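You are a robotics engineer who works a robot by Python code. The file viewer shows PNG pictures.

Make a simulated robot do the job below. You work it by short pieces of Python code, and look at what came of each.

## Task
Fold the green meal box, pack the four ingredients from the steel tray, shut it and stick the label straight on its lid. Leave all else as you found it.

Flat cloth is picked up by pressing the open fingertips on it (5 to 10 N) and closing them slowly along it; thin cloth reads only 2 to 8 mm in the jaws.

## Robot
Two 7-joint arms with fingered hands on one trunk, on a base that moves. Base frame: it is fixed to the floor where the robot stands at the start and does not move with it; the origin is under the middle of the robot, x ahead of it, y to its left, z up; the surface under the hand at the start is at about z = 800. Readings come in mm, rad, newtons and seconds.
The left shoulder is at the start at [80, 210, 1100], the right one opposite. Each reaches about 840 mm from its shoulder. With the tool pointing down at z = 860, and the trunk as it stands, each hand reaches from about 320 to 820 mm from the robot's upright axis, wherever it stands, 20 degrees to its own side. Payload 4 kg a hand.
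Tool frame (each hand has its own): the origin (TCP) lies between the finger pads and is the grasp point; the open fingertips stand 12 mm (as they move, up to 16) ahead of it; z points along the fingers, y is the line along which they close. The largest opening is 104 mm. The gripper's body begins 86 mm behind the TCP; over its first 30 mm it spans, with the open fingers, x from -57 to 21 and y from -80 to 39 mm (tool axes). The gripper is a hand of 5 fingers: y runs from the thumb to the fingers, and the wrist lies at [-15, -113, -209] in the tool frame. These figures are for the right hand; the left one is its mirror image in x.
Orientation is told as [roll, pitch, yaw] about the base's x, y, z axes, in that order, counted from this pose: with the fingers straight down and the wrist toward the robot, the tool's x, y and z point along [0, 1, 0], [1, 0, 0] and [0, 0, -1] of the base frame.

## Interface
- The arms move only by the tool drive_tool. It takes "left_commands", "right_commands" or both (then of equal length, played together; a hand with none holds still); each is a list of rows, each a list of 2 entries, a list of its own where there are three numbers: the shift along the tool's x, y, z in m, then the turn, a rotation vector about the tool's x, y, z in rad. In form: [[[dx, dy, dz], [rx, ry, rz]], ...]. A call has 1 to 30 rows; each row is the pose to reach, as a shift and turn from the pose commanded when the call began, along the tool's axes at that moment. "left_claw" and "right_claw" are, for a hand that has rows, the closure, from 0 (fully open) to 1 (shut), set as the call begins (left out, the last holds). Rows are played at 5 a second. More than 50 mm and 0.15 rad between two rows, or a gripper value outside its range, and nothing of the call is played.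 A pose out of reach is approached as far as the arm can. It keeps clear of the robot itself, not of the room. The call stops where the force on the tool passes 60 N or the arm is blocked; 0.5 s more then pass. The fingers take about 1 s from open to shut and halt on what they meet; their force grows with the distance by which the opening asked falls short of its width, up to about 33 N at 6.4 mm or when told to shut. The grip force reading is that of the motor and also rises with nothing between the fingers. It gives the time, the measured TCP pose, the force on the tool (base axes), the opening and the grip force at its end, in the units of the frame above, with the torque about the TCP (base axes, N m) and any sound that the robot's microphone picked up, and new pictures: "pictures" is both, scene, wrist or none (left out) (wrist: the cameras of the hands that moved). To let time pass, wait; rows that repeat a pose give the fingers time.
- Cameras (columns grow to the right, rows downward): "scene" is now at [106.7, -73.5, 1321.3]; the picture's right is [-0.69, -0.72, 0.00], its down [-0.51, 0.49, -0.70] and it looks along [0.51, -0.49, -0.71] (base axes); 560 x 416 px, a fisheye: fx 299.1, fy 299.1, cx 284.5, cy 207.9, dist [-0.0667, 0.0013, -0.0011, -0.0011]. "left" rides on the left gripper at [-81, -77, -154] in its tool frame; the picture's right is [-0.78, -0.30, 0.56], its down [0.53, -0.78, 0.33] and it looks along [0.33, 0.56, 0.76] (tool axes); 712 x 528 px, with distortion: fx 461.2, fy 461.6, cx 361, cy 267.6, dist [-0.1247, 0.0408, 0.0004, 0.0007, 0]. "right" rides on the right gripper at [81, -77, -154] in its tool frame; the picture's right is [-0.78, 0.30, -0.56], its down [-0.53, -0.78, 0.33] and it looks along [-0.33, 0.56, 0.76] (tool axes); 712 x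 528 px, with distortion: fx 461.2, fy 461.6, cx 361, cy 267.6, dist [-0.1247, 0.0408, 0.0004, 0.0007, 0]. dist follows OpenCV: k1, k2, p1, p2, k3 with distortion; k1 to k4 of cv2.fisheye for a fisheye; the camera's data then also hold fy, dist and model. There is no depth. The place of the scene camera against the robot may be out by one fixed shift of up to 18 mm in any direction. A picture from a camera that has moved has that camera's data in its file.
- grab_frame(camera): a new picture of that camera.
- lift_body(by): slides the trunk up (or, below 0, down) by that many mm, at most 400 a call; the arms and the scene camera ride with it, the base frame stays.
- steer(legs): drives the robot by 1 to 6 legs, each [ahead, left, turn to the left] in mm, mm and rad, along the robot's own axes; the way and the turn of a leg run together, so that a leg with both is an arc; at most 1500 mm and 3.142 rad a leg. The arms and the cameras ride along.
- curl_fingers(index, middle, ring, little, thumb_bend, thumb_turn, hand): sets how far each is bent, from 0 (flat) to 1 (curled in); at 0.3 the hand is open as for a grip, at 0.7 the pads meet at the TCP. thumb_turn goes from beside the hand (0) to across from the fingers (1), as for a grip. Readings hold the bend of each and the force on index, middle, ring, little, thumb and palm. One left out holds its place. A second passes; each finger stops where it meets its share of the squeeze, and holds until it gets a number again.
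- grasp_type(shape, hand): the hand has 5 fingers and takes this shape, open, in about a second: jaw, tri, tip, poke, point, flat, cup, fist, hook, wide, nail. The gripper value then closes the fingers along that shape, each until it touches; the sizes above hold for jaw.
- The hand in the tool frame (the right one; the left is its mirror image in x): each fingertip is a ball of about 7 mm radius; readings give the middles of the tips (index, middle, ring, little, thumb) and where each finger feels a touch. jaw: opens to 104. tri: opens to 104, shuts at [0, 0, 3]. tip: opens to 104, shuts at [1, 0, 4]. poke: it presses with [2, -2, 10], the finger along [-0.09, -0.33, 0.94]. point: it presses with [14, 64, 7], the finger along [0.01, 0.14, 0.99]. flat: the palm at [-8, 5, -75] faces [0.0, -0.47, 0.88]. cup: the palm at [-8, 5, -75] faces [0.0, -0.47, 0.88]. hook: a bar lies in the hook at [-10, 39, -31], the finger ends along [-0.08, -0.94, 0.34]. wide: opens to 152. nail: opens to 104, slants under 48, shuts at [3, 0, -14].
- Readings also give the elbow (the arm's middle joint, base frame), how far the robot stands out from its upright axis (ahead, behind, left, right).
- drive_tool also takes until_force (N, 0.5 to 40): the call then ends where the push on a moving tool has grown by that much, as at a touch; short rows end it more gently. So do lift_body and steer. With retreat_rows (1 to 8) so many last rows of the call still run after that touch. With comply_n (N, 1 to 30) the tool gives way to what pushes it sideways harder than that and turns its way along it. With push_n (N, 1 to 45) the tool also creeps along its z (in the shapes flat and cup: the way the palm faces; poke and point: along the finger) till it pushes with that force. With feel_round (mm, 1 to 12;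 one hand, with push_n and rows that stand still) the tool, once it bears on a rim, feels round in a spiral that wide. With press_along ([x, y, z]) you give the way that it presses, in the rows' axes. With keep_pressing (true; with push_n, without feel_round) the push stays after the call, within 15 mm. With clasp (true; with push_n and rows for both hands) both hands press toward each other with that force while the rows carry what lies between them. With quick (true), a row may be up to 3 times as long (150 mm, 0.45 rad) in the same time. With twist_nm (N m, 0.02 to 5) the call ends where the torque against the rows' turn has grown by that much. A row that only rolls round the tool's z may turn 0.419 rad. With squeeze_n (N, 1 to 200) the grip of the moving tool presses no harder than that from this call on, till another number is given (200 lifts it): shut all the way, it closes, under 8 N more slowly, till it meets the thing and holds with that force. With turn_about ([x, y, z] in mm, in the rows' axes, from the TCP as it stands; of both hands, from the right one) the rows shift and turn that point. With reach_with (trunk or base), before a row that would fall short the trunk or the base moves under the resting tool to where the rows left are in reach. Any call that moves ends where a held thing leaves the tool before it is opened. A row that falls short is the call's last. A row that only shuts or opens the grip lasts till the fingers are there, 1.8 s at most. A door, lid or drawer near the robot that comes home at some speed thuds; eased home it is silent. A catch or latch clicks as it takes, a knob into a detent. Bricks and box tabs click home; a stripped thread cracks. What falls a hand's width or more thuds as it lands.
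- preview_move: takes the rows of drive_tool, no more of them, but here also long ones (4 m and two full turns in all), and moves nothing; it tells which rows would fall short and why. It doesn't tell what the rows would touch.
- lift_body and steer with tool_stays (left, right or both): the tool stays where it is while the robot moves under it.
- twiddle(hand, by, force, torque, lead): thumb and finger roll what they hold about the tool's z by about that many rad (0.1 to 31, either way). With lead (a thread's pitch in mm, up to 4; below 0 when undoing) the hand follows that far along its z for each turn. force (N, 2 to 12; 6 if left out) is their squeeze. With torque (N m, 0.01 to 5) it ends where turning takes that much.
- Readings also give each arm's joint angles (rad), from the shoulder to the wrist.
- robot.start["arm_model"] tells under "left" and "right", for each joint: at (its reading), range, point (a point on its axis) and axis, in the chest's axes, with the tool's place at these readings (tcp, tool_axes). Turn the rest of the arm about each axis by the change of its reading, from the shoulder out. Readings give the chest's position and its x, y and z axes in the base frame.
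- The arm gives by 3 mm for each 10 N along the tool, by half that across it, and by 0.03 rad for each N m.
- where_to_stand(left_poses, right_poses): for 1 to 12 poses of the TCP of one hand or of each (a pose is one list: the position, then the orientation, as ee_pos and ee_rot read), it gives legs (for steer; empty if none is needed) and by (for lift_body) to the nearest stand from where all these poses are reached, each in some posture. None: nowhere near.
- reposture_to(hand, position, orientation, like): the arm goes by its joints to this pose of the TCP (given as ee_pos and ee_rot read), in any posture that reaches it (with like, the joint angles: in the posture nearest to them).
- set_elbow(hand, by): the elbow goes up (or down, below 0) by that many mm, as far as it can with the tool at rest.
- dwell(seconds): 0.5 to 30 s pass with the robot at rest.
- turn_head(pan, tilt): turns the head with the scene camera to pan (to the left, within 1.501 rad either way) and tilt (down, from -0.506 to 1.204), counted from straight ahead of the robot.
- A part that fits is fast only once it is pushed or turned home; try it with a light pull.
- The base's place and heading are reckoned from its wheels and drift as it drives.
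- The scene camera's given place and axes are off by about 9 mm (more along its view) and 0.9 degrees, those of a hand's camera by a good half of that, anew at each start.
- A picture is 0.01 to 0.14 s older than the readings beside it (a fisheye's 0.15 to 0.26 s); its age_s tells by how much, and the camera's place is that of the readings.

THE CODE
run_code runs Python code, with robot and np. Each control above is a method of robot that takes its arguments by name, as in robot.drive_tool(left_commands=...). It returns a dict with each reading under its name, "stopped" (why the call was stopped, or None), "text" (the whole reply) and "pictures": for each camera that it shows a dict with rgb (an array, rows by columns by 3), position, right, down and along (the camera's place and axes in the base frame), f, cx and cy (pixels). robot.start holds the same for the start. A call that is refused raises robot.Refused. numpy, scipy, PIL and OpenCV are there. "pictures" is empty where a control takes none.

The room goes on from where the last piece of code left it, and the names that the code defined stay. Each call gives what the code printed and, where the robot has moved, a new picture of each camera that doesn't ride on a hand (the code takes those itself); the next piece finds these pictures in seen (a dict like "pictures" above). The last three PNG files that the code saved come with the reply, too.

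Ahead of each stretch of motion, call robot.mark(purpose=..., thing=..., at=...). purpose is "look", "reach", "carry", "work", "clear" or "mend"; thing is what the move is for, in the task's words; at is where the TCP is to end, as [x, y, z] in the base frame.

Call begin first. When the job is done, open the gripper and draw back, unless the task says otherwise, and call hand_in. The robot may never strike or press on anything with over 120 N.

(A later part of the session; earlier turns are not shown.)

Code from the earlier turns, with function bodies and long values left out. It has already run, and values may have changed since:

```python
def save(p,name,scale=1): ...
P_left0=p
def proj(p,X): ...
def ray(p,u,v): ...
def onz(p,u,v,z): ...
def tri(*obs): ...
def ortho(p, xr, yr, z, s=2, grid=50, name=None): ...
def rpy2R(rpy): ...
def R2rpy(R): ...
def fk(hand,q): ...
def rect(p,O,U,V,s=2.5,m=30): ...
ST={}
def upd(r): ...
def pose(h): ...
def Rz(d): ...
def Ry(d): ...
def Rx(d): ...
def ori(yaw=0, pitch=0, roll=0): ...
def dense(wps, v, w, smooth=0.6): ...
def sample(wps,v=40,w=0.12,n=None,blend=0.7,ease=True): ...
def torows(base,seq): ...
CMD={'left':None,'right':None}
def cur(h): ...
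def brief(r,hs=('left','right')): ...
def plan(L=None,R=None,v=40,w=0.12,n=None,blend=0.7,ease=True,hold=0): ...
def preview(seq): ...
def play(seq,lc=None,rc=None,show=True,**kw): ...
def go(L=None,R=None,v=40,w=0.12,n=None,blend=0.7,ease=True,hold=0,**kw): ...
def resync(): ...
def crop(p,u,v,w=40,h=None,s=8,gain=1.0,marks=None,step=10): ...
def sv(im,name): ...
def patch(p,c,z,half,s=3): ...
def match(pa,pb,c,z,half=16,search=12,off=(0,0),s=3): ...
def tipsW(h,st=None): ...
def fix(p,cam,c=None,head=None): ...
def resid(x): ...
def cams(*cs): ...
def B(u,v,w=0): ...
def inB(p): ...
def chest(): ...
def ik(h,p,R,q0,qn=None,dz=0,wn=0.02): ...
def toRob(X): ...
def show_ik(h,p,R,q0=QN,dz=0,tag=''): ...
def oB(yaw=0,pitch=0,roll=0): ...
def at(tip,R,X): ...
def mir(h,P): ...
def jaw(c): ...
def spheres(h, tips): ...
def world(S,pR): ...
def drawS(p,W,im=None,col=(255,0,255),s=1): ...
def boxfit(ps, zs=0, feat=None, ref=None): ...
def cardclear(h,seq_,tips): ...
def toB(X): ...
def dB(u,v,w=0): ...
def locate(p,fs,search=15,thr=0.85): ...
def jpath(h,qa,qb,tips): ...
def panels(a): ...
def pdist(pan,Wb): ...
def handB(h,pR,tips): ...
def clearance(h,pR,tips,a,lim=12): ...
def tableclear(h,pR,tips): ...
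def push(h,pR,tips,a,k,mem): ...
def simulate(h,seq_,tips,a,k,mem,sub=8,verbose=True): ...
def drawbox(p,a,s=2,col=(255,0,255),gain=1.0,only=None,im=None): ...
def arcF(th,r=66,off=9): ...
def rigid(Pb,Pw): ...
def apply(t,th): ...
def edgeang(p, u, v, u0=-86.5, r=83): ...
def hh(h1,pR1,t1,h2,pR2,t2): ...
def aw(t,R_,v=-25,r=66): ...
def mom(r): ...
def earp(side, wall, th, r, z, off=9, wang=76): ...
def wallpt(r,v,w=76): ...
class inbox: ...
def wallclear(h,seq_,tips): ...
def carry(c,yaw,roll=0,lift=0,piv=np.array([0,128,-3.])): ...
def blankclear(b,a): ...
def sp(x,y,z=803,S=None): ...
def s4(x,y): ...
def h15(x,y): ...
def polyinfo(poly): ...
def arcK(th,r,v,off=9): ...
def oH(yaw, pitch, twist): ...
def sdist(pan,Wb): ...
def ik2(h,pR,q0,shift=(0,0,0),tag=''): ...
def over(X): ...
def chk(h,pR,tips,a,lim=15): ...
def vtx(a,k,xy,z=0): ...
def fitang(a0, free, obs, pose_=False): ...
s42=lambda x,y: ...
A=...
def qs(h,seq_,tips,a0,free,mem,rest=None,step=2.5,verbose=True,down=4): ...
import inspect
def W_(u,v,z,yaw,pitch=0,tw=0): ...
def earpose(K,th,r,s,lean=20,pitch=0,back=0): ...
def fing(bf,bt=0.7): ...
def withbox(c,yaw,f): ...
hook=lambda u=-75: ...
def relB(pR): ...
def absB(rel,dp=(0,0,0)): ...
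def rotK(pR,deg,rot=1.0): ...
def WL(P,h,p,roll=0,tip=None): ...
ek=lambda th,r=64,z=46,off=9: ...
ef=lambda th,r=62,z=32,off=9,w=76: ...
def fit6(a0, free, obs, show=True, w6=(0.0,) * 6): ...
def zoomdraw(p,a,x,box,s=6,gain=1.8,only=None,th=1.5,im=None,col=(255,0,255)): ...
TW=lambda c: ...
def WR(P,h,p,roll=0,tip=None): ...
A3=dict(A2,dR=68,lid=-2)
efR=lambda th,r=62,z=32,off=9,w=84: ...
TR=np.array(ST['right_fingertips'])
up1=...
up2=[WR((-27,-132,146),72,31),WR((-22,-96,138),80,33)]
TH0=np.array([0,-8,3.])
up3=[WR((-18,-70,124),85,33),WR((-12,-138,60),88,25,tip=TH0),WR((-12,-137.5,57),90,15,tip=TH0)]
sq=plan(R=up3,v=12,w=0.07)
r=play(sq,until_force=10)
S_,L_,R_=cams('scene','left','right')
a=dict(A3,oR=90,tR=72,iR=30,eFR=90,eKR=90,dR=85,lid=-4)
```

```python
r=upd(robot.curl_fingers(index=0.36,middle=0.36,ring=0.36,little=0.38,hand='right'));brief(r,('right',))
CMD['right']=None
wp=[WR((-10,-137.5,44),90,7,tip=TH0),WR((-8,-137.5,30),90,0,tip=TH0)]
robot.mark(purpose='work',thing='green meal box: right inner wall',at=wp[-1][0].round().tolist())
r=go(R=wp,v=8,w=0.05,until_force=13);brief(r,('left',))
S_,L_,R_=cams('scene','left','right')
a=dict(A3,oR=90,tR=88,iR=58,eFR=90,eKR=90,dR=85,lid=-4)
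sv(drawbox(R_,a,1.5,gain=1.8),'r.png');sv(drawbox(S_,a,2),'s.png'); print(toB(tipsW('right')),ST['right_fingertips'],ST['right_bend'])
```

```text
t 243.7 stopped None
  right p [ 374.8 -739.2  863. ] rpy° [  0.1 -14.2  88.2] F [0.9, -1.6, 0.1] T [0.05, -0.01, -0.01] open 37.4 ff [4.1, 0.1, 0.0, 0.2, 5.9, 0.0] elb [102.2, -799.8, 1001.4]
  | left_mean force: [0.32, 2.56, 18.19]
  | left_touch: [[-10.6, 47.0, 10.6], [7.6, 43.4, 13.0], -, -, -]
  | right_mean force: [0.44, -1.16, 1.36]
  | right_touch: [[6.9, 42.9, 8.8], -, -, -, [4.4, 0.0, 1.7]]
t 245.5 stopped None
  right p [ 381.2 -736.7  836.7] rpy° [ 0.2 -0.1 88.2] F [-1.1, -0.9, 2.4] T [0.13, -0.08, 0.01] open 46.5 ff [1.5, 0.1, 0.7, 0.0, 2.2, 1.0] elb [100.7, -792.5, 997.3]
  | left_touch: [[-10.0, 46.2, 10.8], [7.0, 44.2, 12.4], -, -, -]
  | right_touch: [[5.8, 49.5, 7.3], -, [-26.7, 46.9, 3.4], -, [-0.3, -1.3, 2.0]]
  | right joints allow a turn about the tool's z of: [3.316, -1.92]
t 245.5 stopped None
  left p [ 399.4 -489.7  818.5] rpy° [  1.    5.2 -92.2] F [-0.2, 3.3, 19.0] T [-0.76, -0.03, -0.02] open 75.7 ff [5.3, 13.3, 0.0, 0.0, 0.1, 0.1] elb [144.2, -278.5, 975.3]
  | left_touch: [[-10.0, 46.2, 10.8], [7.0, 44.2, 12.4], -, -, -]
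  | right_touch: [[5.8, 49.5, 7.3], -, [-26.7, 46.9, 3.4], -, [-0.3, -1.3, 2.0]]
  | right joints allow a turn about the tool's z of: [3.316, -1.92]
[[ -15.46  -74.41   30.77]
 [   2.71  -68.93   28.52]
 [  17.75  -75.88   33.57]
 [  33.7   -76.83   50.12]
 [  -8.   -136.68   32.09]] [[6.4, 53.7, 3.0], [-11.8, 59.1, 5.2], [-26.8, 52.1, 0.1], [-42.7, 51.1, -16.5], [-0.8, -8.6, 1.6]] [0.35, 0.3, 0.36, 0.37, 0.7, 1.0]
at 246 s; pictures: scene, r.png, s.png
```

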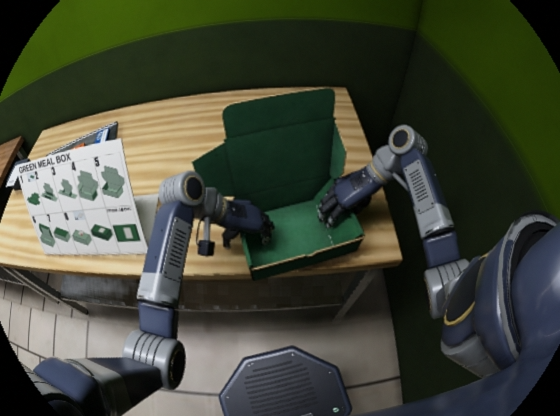

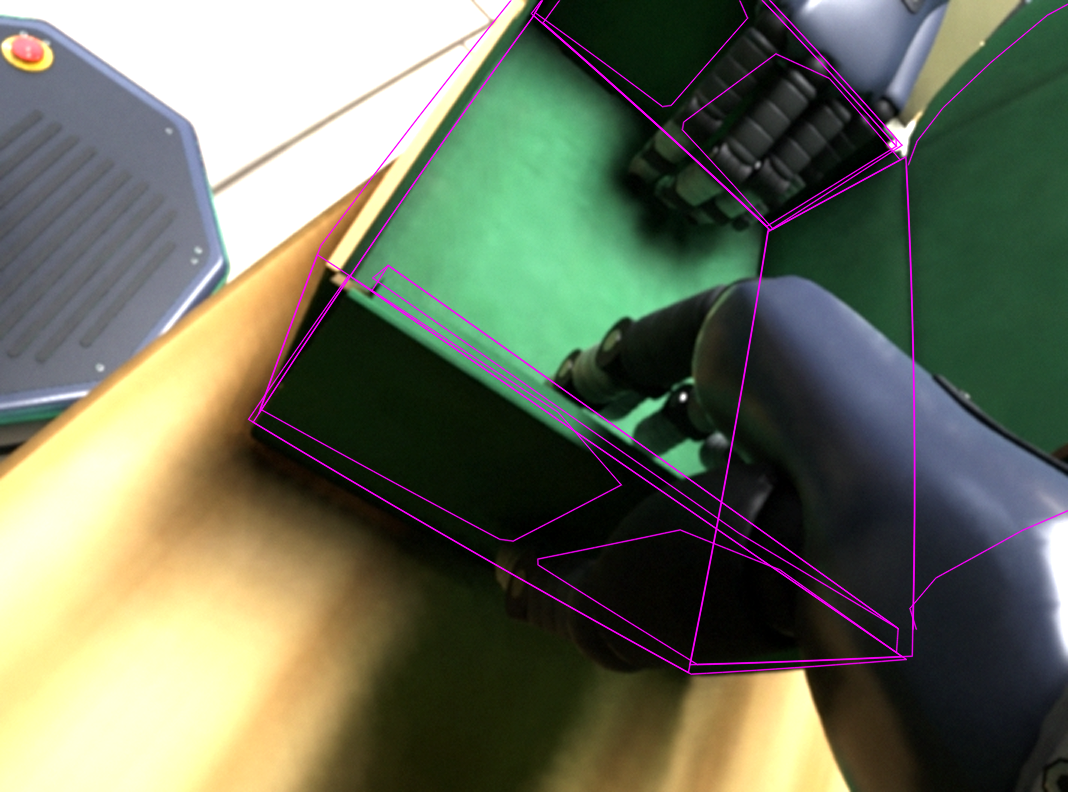

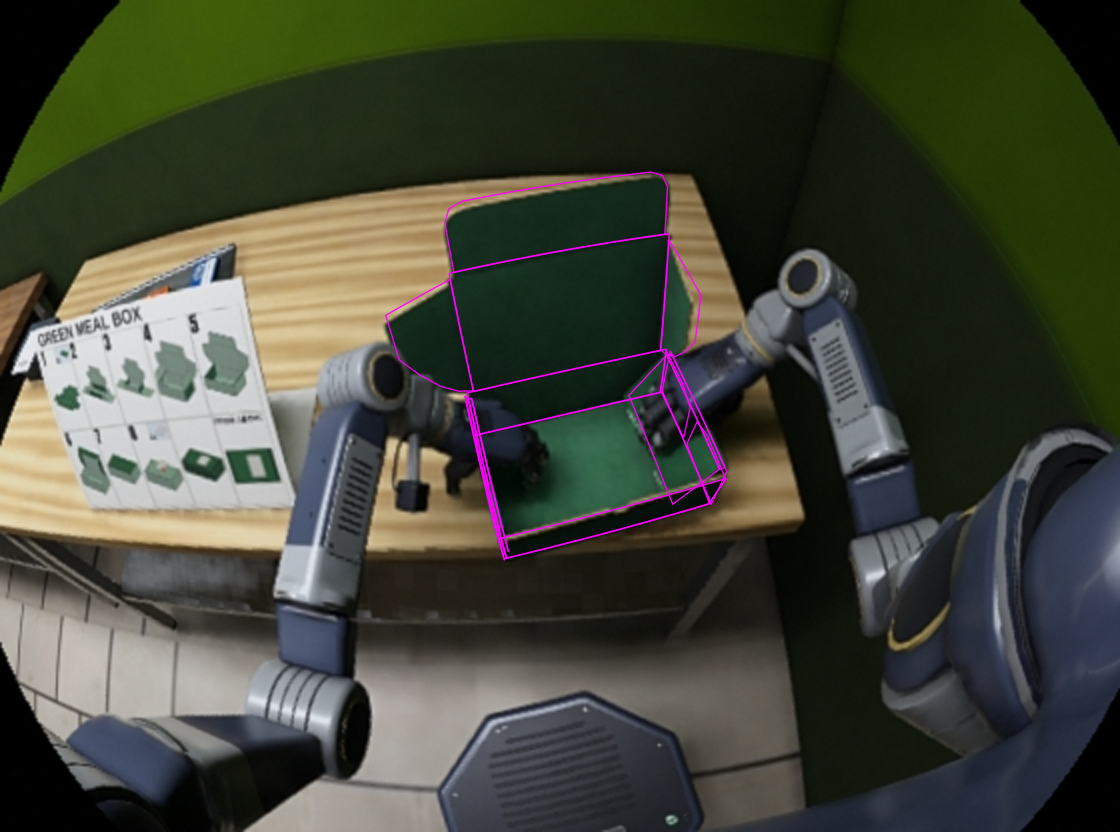

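```python
r=upd(robot.curl_fingers(index=0.72,middle=0.72,ring=0.72,little=0.66,thumb_bend=0.72,hand='right'));brief(r,('right',))
print(toB(tipsW('right')),ST['right_fingertips'],ST['right_bend'])
clicks=r['text'].count('click')
if clicks<2:
    CMD['right']=None;c=toB(cur('right')[0])
    t=(B(c[0],-124.5,19),oB(90,3))
    robot.mark(purpose='work',thing='green meal box: right inner wall',at=t[0].round().tolist())
    r=go(R=[t],n=4,hold=2,rc=1.0,squeeze_n=5,until_force=14);clicks+=r['text'].count('click')
print('clicks',clicks,toB(tipsW('right')))
S_,L_,R_=cams('scene','left','right')
a=dict(A3,oR=90,tR=90,iR=90,eFR=90,eKR=90,dR=88,lid=-2)
sv(drawbox(R_,a,1.5,gain=1.8),'r.png');sv(drawbox(S_,a,2),'s.png');sv(drawbox(L_,a,1.5,gain=1.8),'l.png')
```

```text
t 247.1 stopped None
  right p [ 381.6 -736.6  836.5] rpy° [ 0.2  0.3 89. ] F [2.1, -1.0, 0.9] T [-0.09, 0.07, 0.41] open 16.2 ff [0.1, 2.8, 4.3, 5.0, 13.3, 0.9] elb [103.8, -792.9, 995.9]
  | left_mean force: [-0.35, 2.65, 17.55]
  | left_touch: [[-10.1, 48.5, 11.2], [6.4, 43.9, 12.0], -, -, -]
  | right_mean force: [1.04, -4.03, 0.83]
  | right_touch: [-, [-12.9, 16.8, 6.6], [-32.6, 15.7, 1.3], [-43.6, 14.2, -10.1], [1.5, -1.7, 2.6]]
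[[ -14.85 -105.51   27.99]
 [   3.06 -105.81   27.12]
 [  24.52 -107.8    33.55]
 [  35.28 -108.97   42.51]
 [  -9.52 -135.61   30.25]] [[6.0, 22.6, 5.4], [-11.9, 22.0, 6.2], [-33.3, 19.6, -0.3], [-44.0, 18.2, -9.3], [1.2, -7.6, 3.3]] [0.56, 0.58, 0.6, 0.62, 0.71, 1.0]
  ! right off by [-0.   0.6  5.7]
t 248.9 stopped None
  right p [ 381.7 -732.5  827.7] rpy° [-0.3 -3.4 87.3] F [-0.7, -1.1, 9.6] T [-0.02, -0.08, 0.17] open 12.6 ff [2.7, 2.2, 1.0, 2.5, 8.1, 0.0] elb [97.0, -793.6, 994.3]
  | left_mean force: [0.04, 2.07, 17.86]
  | left_touch: [[-9.9, 47.4, 11.9], [7.2, 45.1, 12.3], -, -, -]
  | right_mean force: [-1.13, -0.38, 10.67]
  | right_touch: [[5.2, 12.1, 4.4], [-12.0, 11.9, 5.5], [-28.0, 12.5, 0.8], [-44.1, 12.5, -10.4], [2.6, -5.8, 4.5]]
  | right joints allow a turn about the tool's z of: [3.316, -1.745]
clicks 0 [[ -14.85 -107.29   21.83]
 [   3.97 -105.94   22.02]
 [  18.35 -106.24   25.69]
 [  36.35 -109.1    37.95]
 [ -10.12 -136.18   19.66]]
at 249 s; pictures: scene, r.png, s.png, l.png
```

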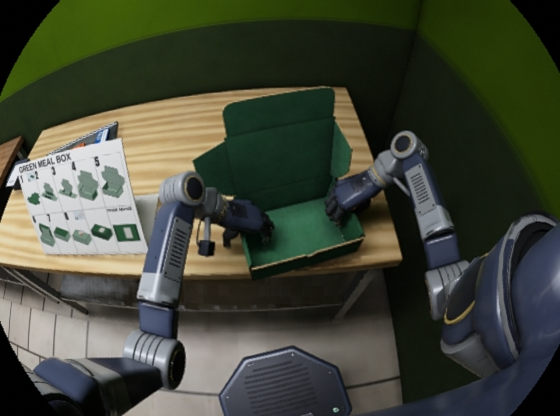

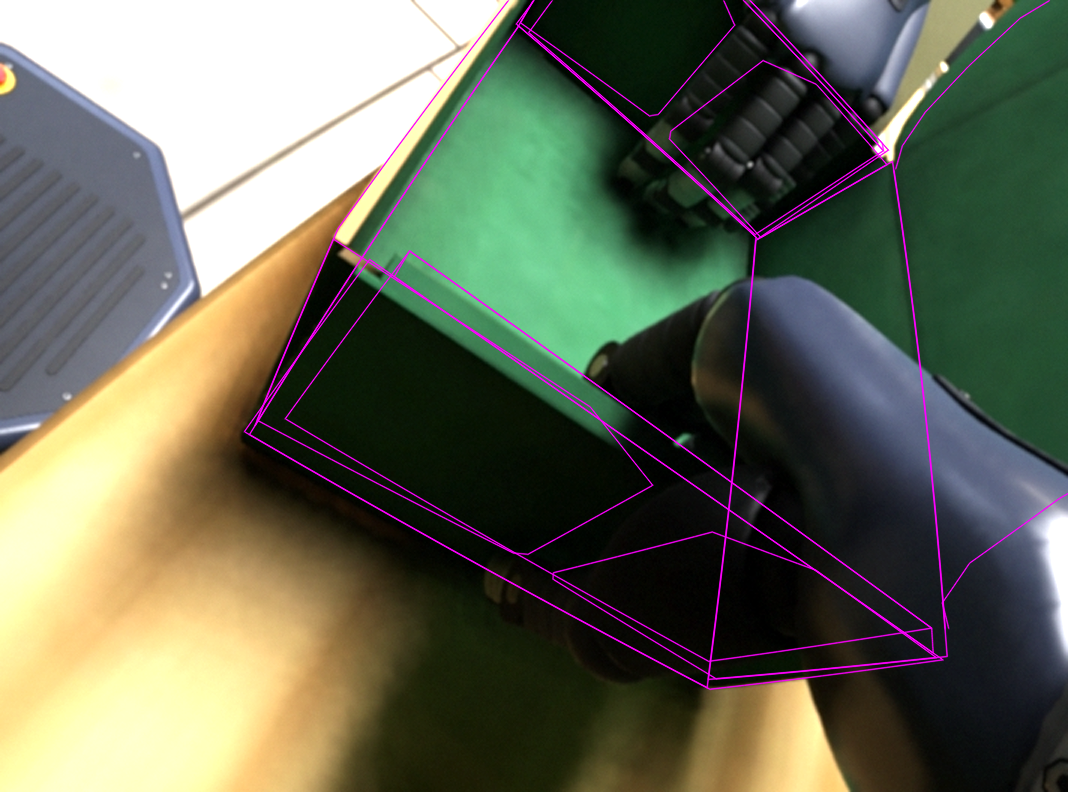

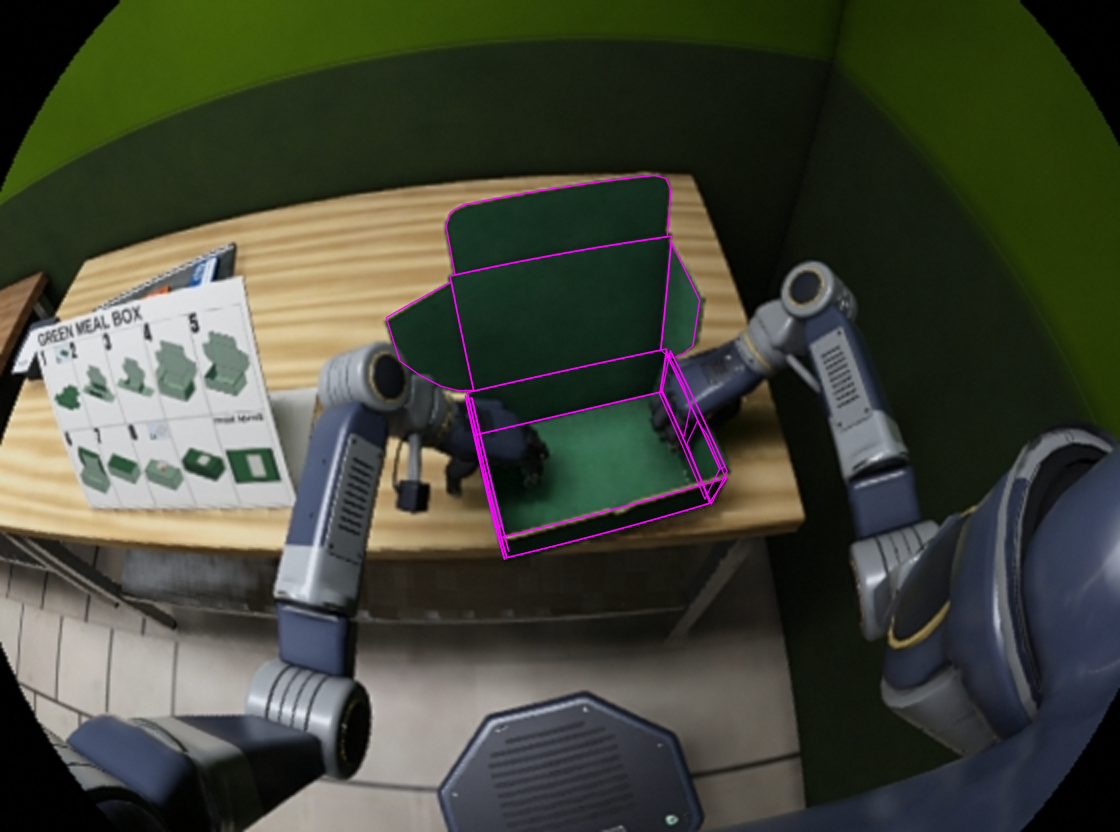

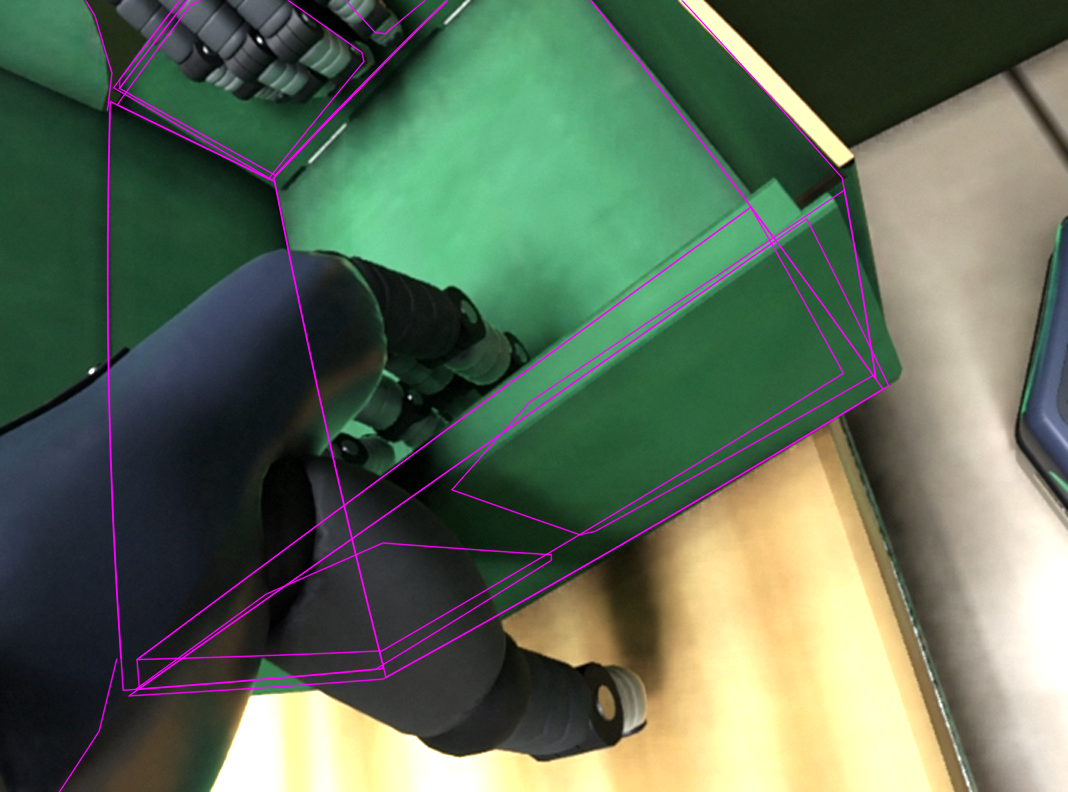

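```python
p=pose('right');CMD['right']=(t[0],t[1])
t2=(t[0]+[0,0,6],oB(90,5))
r=go(R=[t2],n=2,hold=4,rc=1.0,squeeze_n=200);clicks+=r['text'].count('click')
print('clicks',clicks,toB(tipsW('right')))
S_,L_,R_=cams('scene','left','right')
sv(crop(L_,260,70,w=100,h=70,s=5,gain=1.8,step=20),'l.png');sv(drawbox(R_,a,1.5,gain=1.8),'r.png')
```

```text
! right off by [-0.9 -3.5 -1.2]
t 250.5 stopped None
  right p [ 380.8 -736.6  826.8] rpy° [ 0.2 -4.9 87.6] F [-0.8, -7.2, -0.5] T [-0.11, 0.01, 0.38] open 8.9 ff [11.9, 6.1, 3.2, 4.2, 31.2, 0.0] elb [100.2, -792.2, 998.9]
  | left_mean force: [-0.26, 4.1, 17.97]
  | left_touch: [[-10.2, 46.2, 10.8], [6.9, 44.2, 12.2], -, -, -]
  | right_mean force: [-0.89, -5.46, -0.01]
  | right_touch: [[6.7, 8.5, 3.1], [-10.6, 9.4, 2.5], [-28.2, 9.6, -0.1], [-43.8, 10.7, -11.0], [3.0, -0.8, 1.2]]
  | right joints allow a turn about the tool's z of: [3.316, -1.745]
clicks 0 [[ -15.56 -115.3    22.49]
 [   1.95 -113.95   21.76]
 [  18.16 -114.03   24.92]
 [  34.39 -114.47   36.99]
 [ -13.18 -132.89   21.49]]
at 251 s; pictures: scene, l.png, r.png
```

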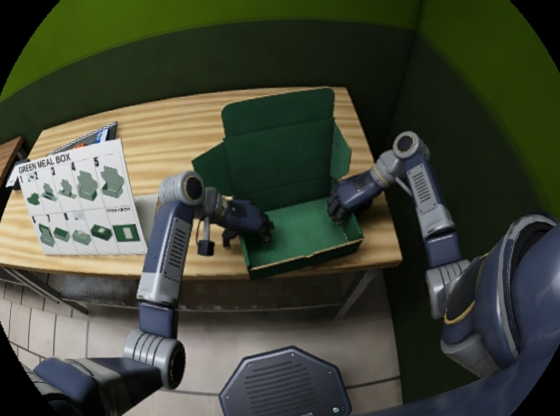

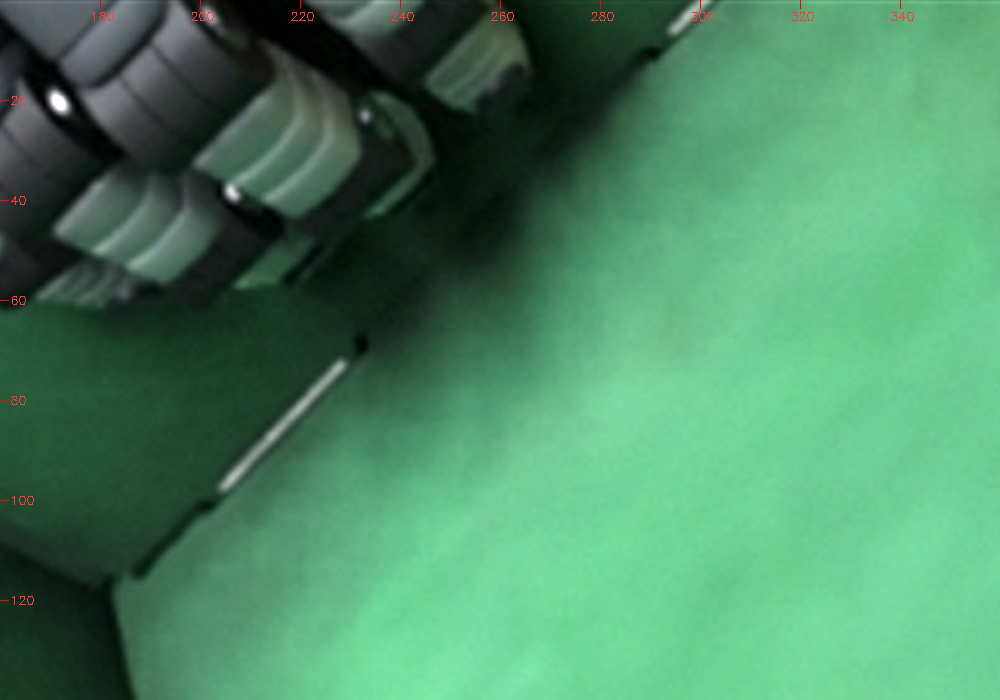

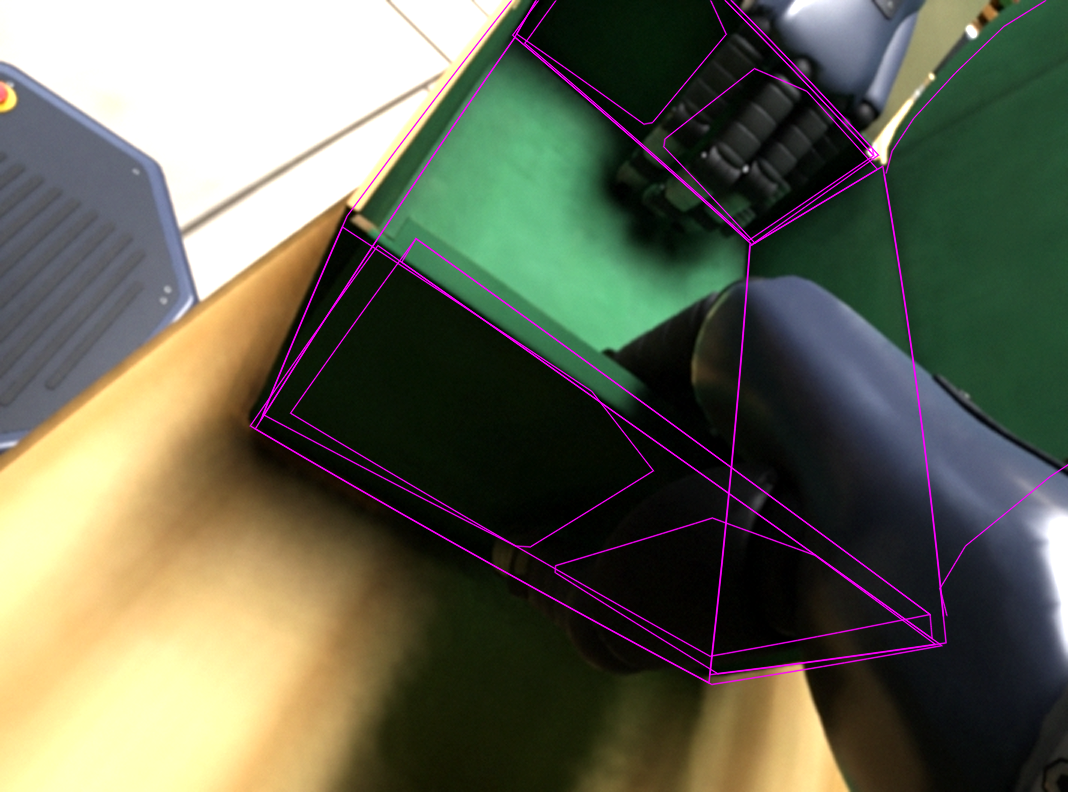

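```python
c=toB(cur('right')[0])
t3=(B(c[0],c[1]-2,17),oB(90,-1))
r=go(R=[t3],n=3,hold=2,rc=1.0,squeeze_n=10,until_force=20);clicks+=r['text'].count('click')
print('clicks',clicks,toB(tipsW('right')))
S_,L_,R_=cams('scene','left','right')
sv(crop(L_,260,70,w=100,h=70,s=5,gain=1.8,step=20),'l.png');sv(drawbox(R_,a,1.5,gain=1.8),'r.png')
```

```text
! right off by [-0.7 -1.9  4.1]
t 252.0 stopped None
  right p [ 381.  -737.   824.1] rpy° [-0.2  0.7 87.4] F [-1.0, -1.4, 9.5] T [0.0, -0.04, 0.2] open 10.2 ff [2.5, 3.0, 1.4, 2.0, 10.2, 0.1] elb [95.4, -794.0, 996.2]
  | left_mean force: [0.09, 2.6, 18.73]
  | left_touch: [[-10.6, 49.4, 10.6], [6.8, 43.3, 11.9], -, -, -]
  | right_mean force: [-1.93, -1.87, 10.71]
  | right_touch: [[5.0, 9.5, 4.3], [-10.5, 8.9, 3.0], [-27.1, 8.9, -0.7], [-43.5, 9.6, -12.4], [3.1, -1.2, 1.8]]
  | right joints allow a turn about the tool's z of: [3.316, -1.92]
  | heard: click, click
clicks 2 [[ -14.37 -114.19   16.89]
 [   2.22 -114.65   17.76]
 [  19.12 -113.37   21.41]
 [  34.87 -114.47   32.99]
 [ -11.58 -134.79   19.17]]
at 252 s; pictures: scene, l.png, r.png
```

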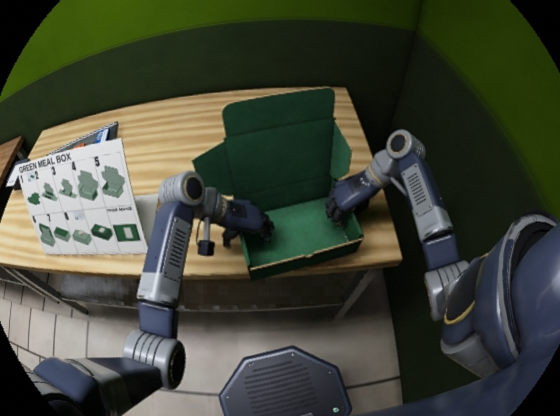

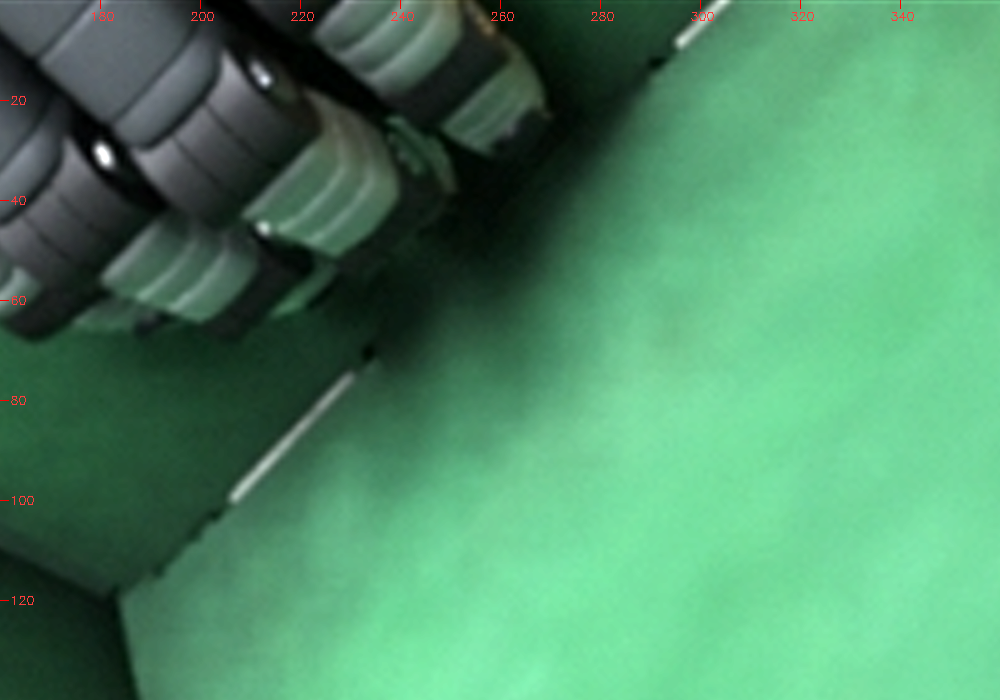

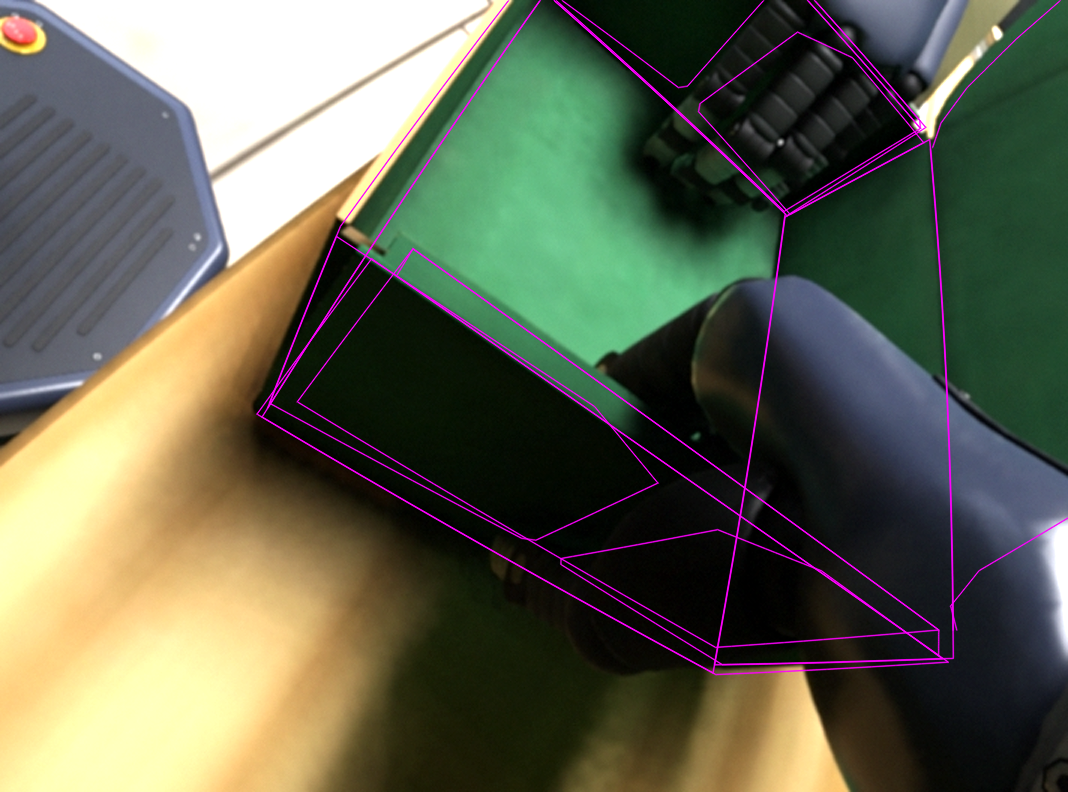

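```python
A.update(A3);A.update(oR=90,tR=90,iR=90,eFR=90,eKR=90,dR=86,lid=-2)
pics=[k_ for k_,v in globals().items() if isinstance(v,dict) and 'rgb' in v]
for k_ in pics: print(k_,globals()[k_]['rgb'].shape,np.round(globals()[k_]['position']),np.round(globals()[k_]['along'],2))
print(robot.start['pictures'].keys())
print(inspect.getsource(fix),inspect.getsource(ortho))
```

```text
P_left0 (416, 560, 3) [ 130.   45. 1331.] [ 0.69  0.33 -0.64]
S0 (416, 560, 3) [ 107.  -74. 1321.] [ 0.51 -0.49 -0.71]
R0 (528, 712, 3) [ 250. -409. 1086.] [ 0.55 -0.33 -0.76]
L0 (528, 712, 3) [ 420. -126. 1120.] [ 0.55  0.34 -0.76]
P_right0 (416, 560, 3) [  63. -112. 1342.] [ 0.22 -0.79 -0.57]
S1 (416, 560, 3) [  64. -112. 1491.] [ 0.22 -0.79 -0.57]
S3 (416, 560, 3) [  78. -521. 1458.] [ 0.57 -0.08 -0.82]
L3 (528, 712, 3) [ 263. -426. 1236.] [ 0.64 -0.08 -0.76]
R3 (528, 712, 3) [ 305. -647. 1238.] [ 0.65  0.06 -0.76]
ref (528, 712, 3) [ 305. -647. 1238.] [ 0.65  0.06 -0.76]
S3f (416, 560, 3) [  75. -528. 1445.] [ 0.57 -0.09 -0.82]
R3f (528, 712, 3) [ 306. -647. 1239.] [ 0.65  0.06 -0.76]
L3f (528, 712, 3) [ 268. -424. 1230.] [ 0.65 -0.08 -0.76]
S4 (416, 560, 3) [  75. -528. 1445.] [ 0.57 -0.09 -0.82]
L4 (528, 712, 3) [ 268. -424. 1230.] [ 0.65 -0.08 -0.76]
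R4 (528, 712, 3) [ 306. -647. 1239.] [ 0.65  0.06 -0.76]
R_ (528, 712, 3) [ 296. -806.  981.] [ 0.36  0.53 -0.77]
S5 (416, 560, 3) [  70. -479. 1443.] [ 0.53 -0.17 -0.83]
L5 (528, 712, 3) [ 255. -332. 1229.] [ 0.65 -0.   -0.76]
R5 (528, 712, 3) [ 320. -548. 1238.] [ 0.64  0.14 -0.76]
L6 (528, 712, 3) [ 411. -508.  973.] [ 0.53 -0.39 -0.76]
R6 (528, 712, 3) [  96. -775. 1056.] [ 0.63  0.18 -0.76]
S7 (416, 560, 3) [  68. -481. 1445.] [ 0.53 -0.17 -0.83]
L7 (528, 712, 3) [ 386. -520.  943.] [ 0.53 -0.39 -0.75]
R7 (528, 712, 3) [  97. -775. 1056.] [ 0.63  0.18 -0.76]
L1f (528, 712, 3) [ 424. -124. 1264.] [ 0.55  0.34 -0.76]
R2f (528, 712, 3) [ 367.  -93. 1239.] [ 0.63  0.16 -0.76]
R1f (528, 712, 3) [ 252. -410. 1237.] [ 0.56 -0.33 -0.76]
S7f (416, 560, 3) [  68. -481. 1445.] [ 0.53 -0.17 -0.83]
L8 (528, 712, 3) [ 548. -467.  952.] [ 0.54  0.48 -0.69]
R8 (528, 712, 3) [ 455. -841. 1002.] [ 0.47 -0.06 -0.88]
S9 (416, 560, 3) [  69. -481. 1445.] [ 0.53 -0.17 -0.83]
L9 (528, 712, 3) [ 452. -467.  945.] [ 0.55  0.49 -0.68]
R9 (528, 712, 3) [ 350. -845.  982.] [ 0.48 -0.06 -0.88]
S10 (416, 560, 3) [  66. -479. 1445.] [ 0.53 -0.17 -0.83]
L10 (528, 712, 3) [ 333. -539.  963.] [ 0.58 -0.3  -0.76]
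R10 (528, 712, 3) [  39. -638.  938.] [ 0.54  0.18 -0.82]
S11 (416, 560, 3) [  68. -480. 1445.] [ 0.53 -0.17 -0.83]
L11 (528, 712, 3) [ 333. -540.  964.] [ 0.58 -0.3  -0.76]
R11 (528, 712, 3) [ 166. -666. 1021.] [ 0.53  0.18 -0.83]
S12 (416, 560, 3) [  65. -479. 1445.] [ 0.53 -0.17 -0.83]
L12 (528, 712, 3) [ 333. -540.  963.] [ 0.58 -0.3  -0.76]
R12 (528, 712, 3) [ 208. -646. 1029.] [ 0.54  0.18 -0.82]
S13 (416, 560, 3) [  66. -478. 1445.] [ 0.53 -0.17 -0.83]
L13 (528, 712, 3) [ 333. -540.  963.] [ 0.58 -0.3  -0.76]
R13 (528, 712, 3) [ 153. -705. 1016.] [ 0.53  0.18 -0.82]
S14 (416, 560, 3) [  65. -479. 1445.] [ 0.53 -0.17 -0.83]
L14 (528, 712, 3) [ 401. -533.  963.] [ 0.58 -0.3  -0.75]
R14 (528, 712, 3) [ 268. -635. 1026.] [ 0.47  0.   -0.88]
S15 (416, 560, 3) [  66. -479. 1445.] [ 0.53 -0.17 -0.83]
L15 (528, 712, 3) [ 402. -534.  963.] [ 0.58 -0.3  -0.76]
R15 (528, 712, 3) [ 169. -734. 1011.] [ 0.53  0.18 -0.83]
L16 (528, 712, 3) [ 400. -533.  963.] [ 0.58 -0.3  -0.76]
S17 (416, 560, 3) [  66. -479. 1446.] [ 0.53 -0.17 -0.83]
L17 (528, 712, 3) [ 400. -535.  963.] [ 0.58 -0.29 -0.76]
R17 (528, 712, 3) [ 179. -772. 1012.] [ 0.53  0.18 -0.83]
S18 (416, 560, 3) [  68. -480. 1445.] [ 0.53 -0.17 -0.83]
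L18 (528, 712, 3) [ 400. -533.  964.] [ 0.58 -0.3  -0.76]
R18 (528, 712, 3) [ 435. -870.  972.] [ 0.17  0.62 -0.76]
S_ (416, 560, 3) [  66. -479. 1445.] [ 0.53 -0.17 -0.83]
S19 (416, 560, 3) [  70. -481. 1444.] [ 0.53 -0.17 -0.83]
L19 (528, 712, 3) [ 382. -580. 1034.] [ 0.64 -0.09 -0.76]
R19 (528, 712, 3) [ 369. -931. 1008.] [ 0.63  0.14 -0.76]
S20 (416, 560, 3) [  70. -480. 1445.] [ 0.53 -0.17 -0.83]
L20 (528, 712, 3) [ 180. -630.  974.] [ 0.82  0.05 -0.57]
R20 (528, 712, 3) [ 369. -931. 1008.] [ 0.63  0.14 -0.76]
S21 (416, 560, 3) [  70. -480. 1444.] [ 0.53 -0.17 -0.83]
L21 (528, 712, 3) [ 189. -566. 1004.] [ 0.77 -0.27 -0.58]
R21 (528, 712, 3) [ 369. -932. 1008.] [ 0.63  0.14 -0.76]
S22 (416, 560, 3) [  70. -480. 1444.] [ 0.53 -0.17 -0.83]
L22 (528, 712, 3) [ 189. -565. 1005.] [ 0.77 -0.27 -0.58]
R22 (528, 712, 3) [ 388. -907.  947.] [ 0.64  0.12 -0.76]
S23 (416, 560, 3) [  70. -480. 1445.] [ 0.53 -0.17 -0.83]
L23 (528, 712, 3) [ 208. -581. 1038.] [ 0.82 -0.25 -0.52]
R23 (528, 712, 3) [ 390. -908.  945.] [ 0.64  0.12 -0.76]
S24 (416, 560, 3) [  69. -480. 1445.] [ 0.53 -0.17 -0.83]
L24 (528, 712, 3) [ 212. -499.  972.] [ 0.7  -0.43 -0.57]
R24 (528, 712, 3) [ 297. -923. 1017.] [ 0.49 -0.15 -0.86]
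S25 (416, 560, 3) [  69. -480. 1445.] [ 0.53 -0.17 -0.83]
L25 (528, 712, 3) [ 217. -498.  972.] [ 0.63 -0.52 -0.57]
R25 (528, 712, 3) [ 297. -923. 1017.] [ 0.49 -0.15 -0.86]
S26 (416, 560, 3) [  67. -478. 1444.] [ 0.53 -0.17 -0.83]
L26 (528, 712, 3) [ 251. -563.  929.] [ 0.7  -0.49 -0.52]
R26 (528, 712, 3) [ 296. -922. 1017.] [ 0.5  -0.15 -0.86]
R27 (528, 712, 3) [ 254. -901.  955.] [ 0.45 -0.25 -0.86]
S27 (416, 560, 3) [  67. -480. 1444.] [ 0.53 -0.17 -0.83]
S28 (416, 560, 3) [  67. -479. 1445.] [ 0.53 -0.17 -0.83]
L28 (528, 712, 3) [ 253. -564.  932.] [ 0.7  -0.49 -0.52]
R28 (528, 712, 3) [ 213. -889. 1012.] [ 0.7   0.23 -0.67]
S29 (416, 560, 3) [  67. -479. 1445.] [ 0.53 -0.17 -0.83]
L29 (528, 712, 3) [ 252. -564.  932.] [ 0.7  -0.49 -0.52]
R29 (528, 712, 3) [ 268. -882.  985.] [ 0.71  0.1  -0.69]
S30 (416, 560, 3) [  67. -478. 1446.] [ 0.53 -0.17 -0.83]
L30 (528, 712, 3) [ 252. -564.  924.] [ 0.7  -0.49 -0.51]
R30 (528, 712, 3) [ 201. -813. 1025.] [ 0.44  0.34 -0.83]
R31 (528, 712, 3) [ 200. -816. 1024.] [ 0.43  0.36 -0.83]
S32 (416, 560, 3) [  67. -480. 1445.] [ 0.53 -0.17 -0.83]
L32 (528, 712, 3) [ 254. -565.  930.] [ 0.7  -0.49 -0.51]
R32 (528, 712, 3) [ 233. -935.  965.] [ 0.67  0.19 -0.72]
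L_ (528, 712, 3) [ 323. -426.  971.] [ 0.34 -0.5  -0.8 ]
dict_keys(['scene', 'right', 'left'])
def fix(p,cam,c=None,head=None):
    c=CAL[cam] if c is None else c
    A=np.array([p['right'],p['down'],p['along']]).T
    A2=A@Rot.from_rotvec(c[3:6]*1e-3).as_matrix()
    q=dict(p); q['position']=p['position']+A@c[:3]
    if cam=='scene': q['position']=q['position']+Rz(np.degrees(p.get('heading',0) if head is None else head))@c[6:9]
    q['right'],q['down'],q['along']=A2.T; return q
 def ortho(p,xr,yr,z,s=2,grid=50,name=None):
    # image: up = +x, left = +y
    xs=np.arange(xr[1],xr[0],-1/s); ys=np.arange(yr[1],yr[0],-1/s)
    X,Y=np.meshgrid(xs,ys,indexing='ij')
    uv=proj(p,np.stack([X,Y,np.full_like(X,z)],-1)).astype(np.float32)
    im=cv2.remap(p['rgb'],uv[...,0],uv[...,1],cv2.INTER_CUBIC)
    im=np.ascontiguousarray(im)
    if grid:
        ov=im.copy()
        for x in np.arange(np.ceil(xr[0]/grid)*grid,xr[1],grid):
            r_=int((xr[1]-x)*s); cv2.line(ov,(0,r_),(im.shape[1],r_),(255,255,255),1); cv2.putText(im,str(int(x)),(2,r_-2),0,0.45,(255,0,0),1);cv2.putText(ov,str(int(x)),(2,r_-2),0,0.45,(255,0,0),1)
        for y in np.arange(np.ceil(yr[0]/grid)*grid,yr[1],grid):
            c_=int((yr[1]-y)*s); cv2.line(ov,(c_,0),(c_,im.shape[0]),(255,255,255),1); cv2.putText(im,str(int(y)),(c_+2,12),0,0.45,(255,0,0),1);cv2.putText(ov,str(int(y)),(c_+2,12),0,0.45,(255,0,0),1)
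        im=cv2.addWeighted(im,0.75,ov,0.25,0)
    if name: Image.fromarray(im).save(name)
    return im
at 252 s; pictures: none, as the robot has not moved
```

```python
import inspect
from PIL import Image
import cv2
def up(p,s=2,gain=1.0):
    im=np.clip(p['rgb'].astype(float)*gain,0,255).astype(np.uint8)
    return cv2.resize(im,None,fx=s,fy=s,interpolation=cv2.INTER_CUBIC)
sv(up(P_left0),'a.png')
S_,L_,R_=cams('scene','left','right')
sv(up(S_),'b.png')
sv(np.hstack([L_['rgb'],R_['rgb']]),'c.png')
for k_ in ['position','right','down','along']: print(k_,P_left0[k_])
print({k:v for k,v in ST.items() if k not in ('arm_model','text')})
```

```text
position [ 130.3   45.  1331. ]
right [ 0.44 -0.9  -0.  ]
down [-0.58 -0.28 -0.76]
along [ 0.69  0.33 -0.65]
{'stopped': None, 'time_s': 252.0, 'left_ee_pos': [398.9, -489.2, 818.7], 'left_ee_rot': [0.016, 0.087, -1.608], 'left_force': [-0.4, 1.3, 20.2], 'left_wrist_torque': [-0.76, -0.06, 0.03], 'left_opening': 76.0, 'left_grasp_force': 0.1, 'left_shape': 'wide', 'left_bend': [0.4, 0.42, 0.42, 0.43, 0.4, 0.99], 'left_finger forces': [2.2, 16.4, 0.0, 0.0, 0.0, 0.0], 'left_fingertips': [[-5.7, 46.4, 3.8], [11.2, 43.1, 4.3], [26.5, 44.5, 0.1], [41.6, 44.2, -12.4], [0.6, -45.1, 3.1]], 'left_joint angles': [-0.36, 0.443, -0.017, 1.267, 0.522, -1.489, -1.194], 'left_elbow': [144.6, -277.6, 974.4], 'right_ee_pos': [381.0, -737.0, 824.1], 'right_ee_rot': [-0.004, 0.013, 1.526], 'right_force': [-1.0, -1.4, 9.5], 'right_wrist_torque': [0.0, -0.04, 0.2], 'right_opening': 10.2, 'right_grasp_force': 9.6, 'right_shape': 'jaw', 'right_bend': [0.64, 0.65, 0.65, 0.66, 0.73, 1.0], 'right_finger forces': [2.5, 3.0, 1.4, 2.0, 10.2, 0.1], 'right_fingertips': [[5.5, 14.2, 4.0], [-11.1, 13.9, 3.2], [-28.0, 15.3, -0.4], [-43.8, 14.2, -11.9], [2.5,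 -6.4, 2.0]], 'right_joint angles': [0.976, 0.571, -0.848, 1.246, 1.051, -1.723, -1.665], 'right_elbow': [95.4, -794.0, 996.2], 'trunk travel left (down, up)': [-630.0, 210.0], 'robot x, y, heading': [-42.5, -444.3, -0.024], 'stands out': [505.0, 270.0, 293.0, 442.0], 'chest position': [-45.1, -445.6, 1255.2], 'chest axes': [[0.9996, -0.0279, 0.0005], [0.0279, 0.9996, 0.0002], [-0.0005, -0.0002, 1.0]], 'head pan, tilt': [-0.269, 0.979], "left joints allow a turn about the tool's z of": [1.571, -3.665], "right joints allow a turn about the tool's z of": [3.316, -1.92], 'left_touch': [[-10.6, 49.4, 10.6], [6.8, 43.3, 11.9], None, None, None], 'stopped in row 2 (left hand)': "the force on the tool changed by as much as was asked; the commanded pose now lies on the row's line, as far along as the tool got", 'left_still pressing with': 18, 'stopped in row 3 (left hand)': "the force on the tool changed by as much as was asked; the commanded pose now lies on the row's line, as far along as the tool got", 'right_touch': [[5.0, 9.5, 4.3], [-10.5, 8.9, 3.0], [-27.1, 8.9, -0.7], [-43.5, 9.6, -12.4], [3.1, -1.2, 1.8]], 'stopped in row 2 (right hand)': "the force on the tool changed by as much as was asked; the commanded pose now lies on the row's line, as far along as the tool got", 'left_mean force': [0.09, 2.6, 18.73], 'right_mean force': [-1.93, -1.87, 10.71], 'stopped in row 4 (right hand)': "the force on the tool changed by as much as was asked; the commanded pose now lies on the row's line, as far along as the tool got", 'right_still pressing with': 22, 'stopped in row 4 (left hand)': "the force on the tool changed by as much as was asked; the commanded pose now lies on the row's line, as far along as the tool got", 'stopped in row 6 (left hand)': 'the held thing left the tool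; the commanded pose is now the measured one', 'heard': 'click, click'}
at 252 s; pictures: a.png, b.png, c.png
```

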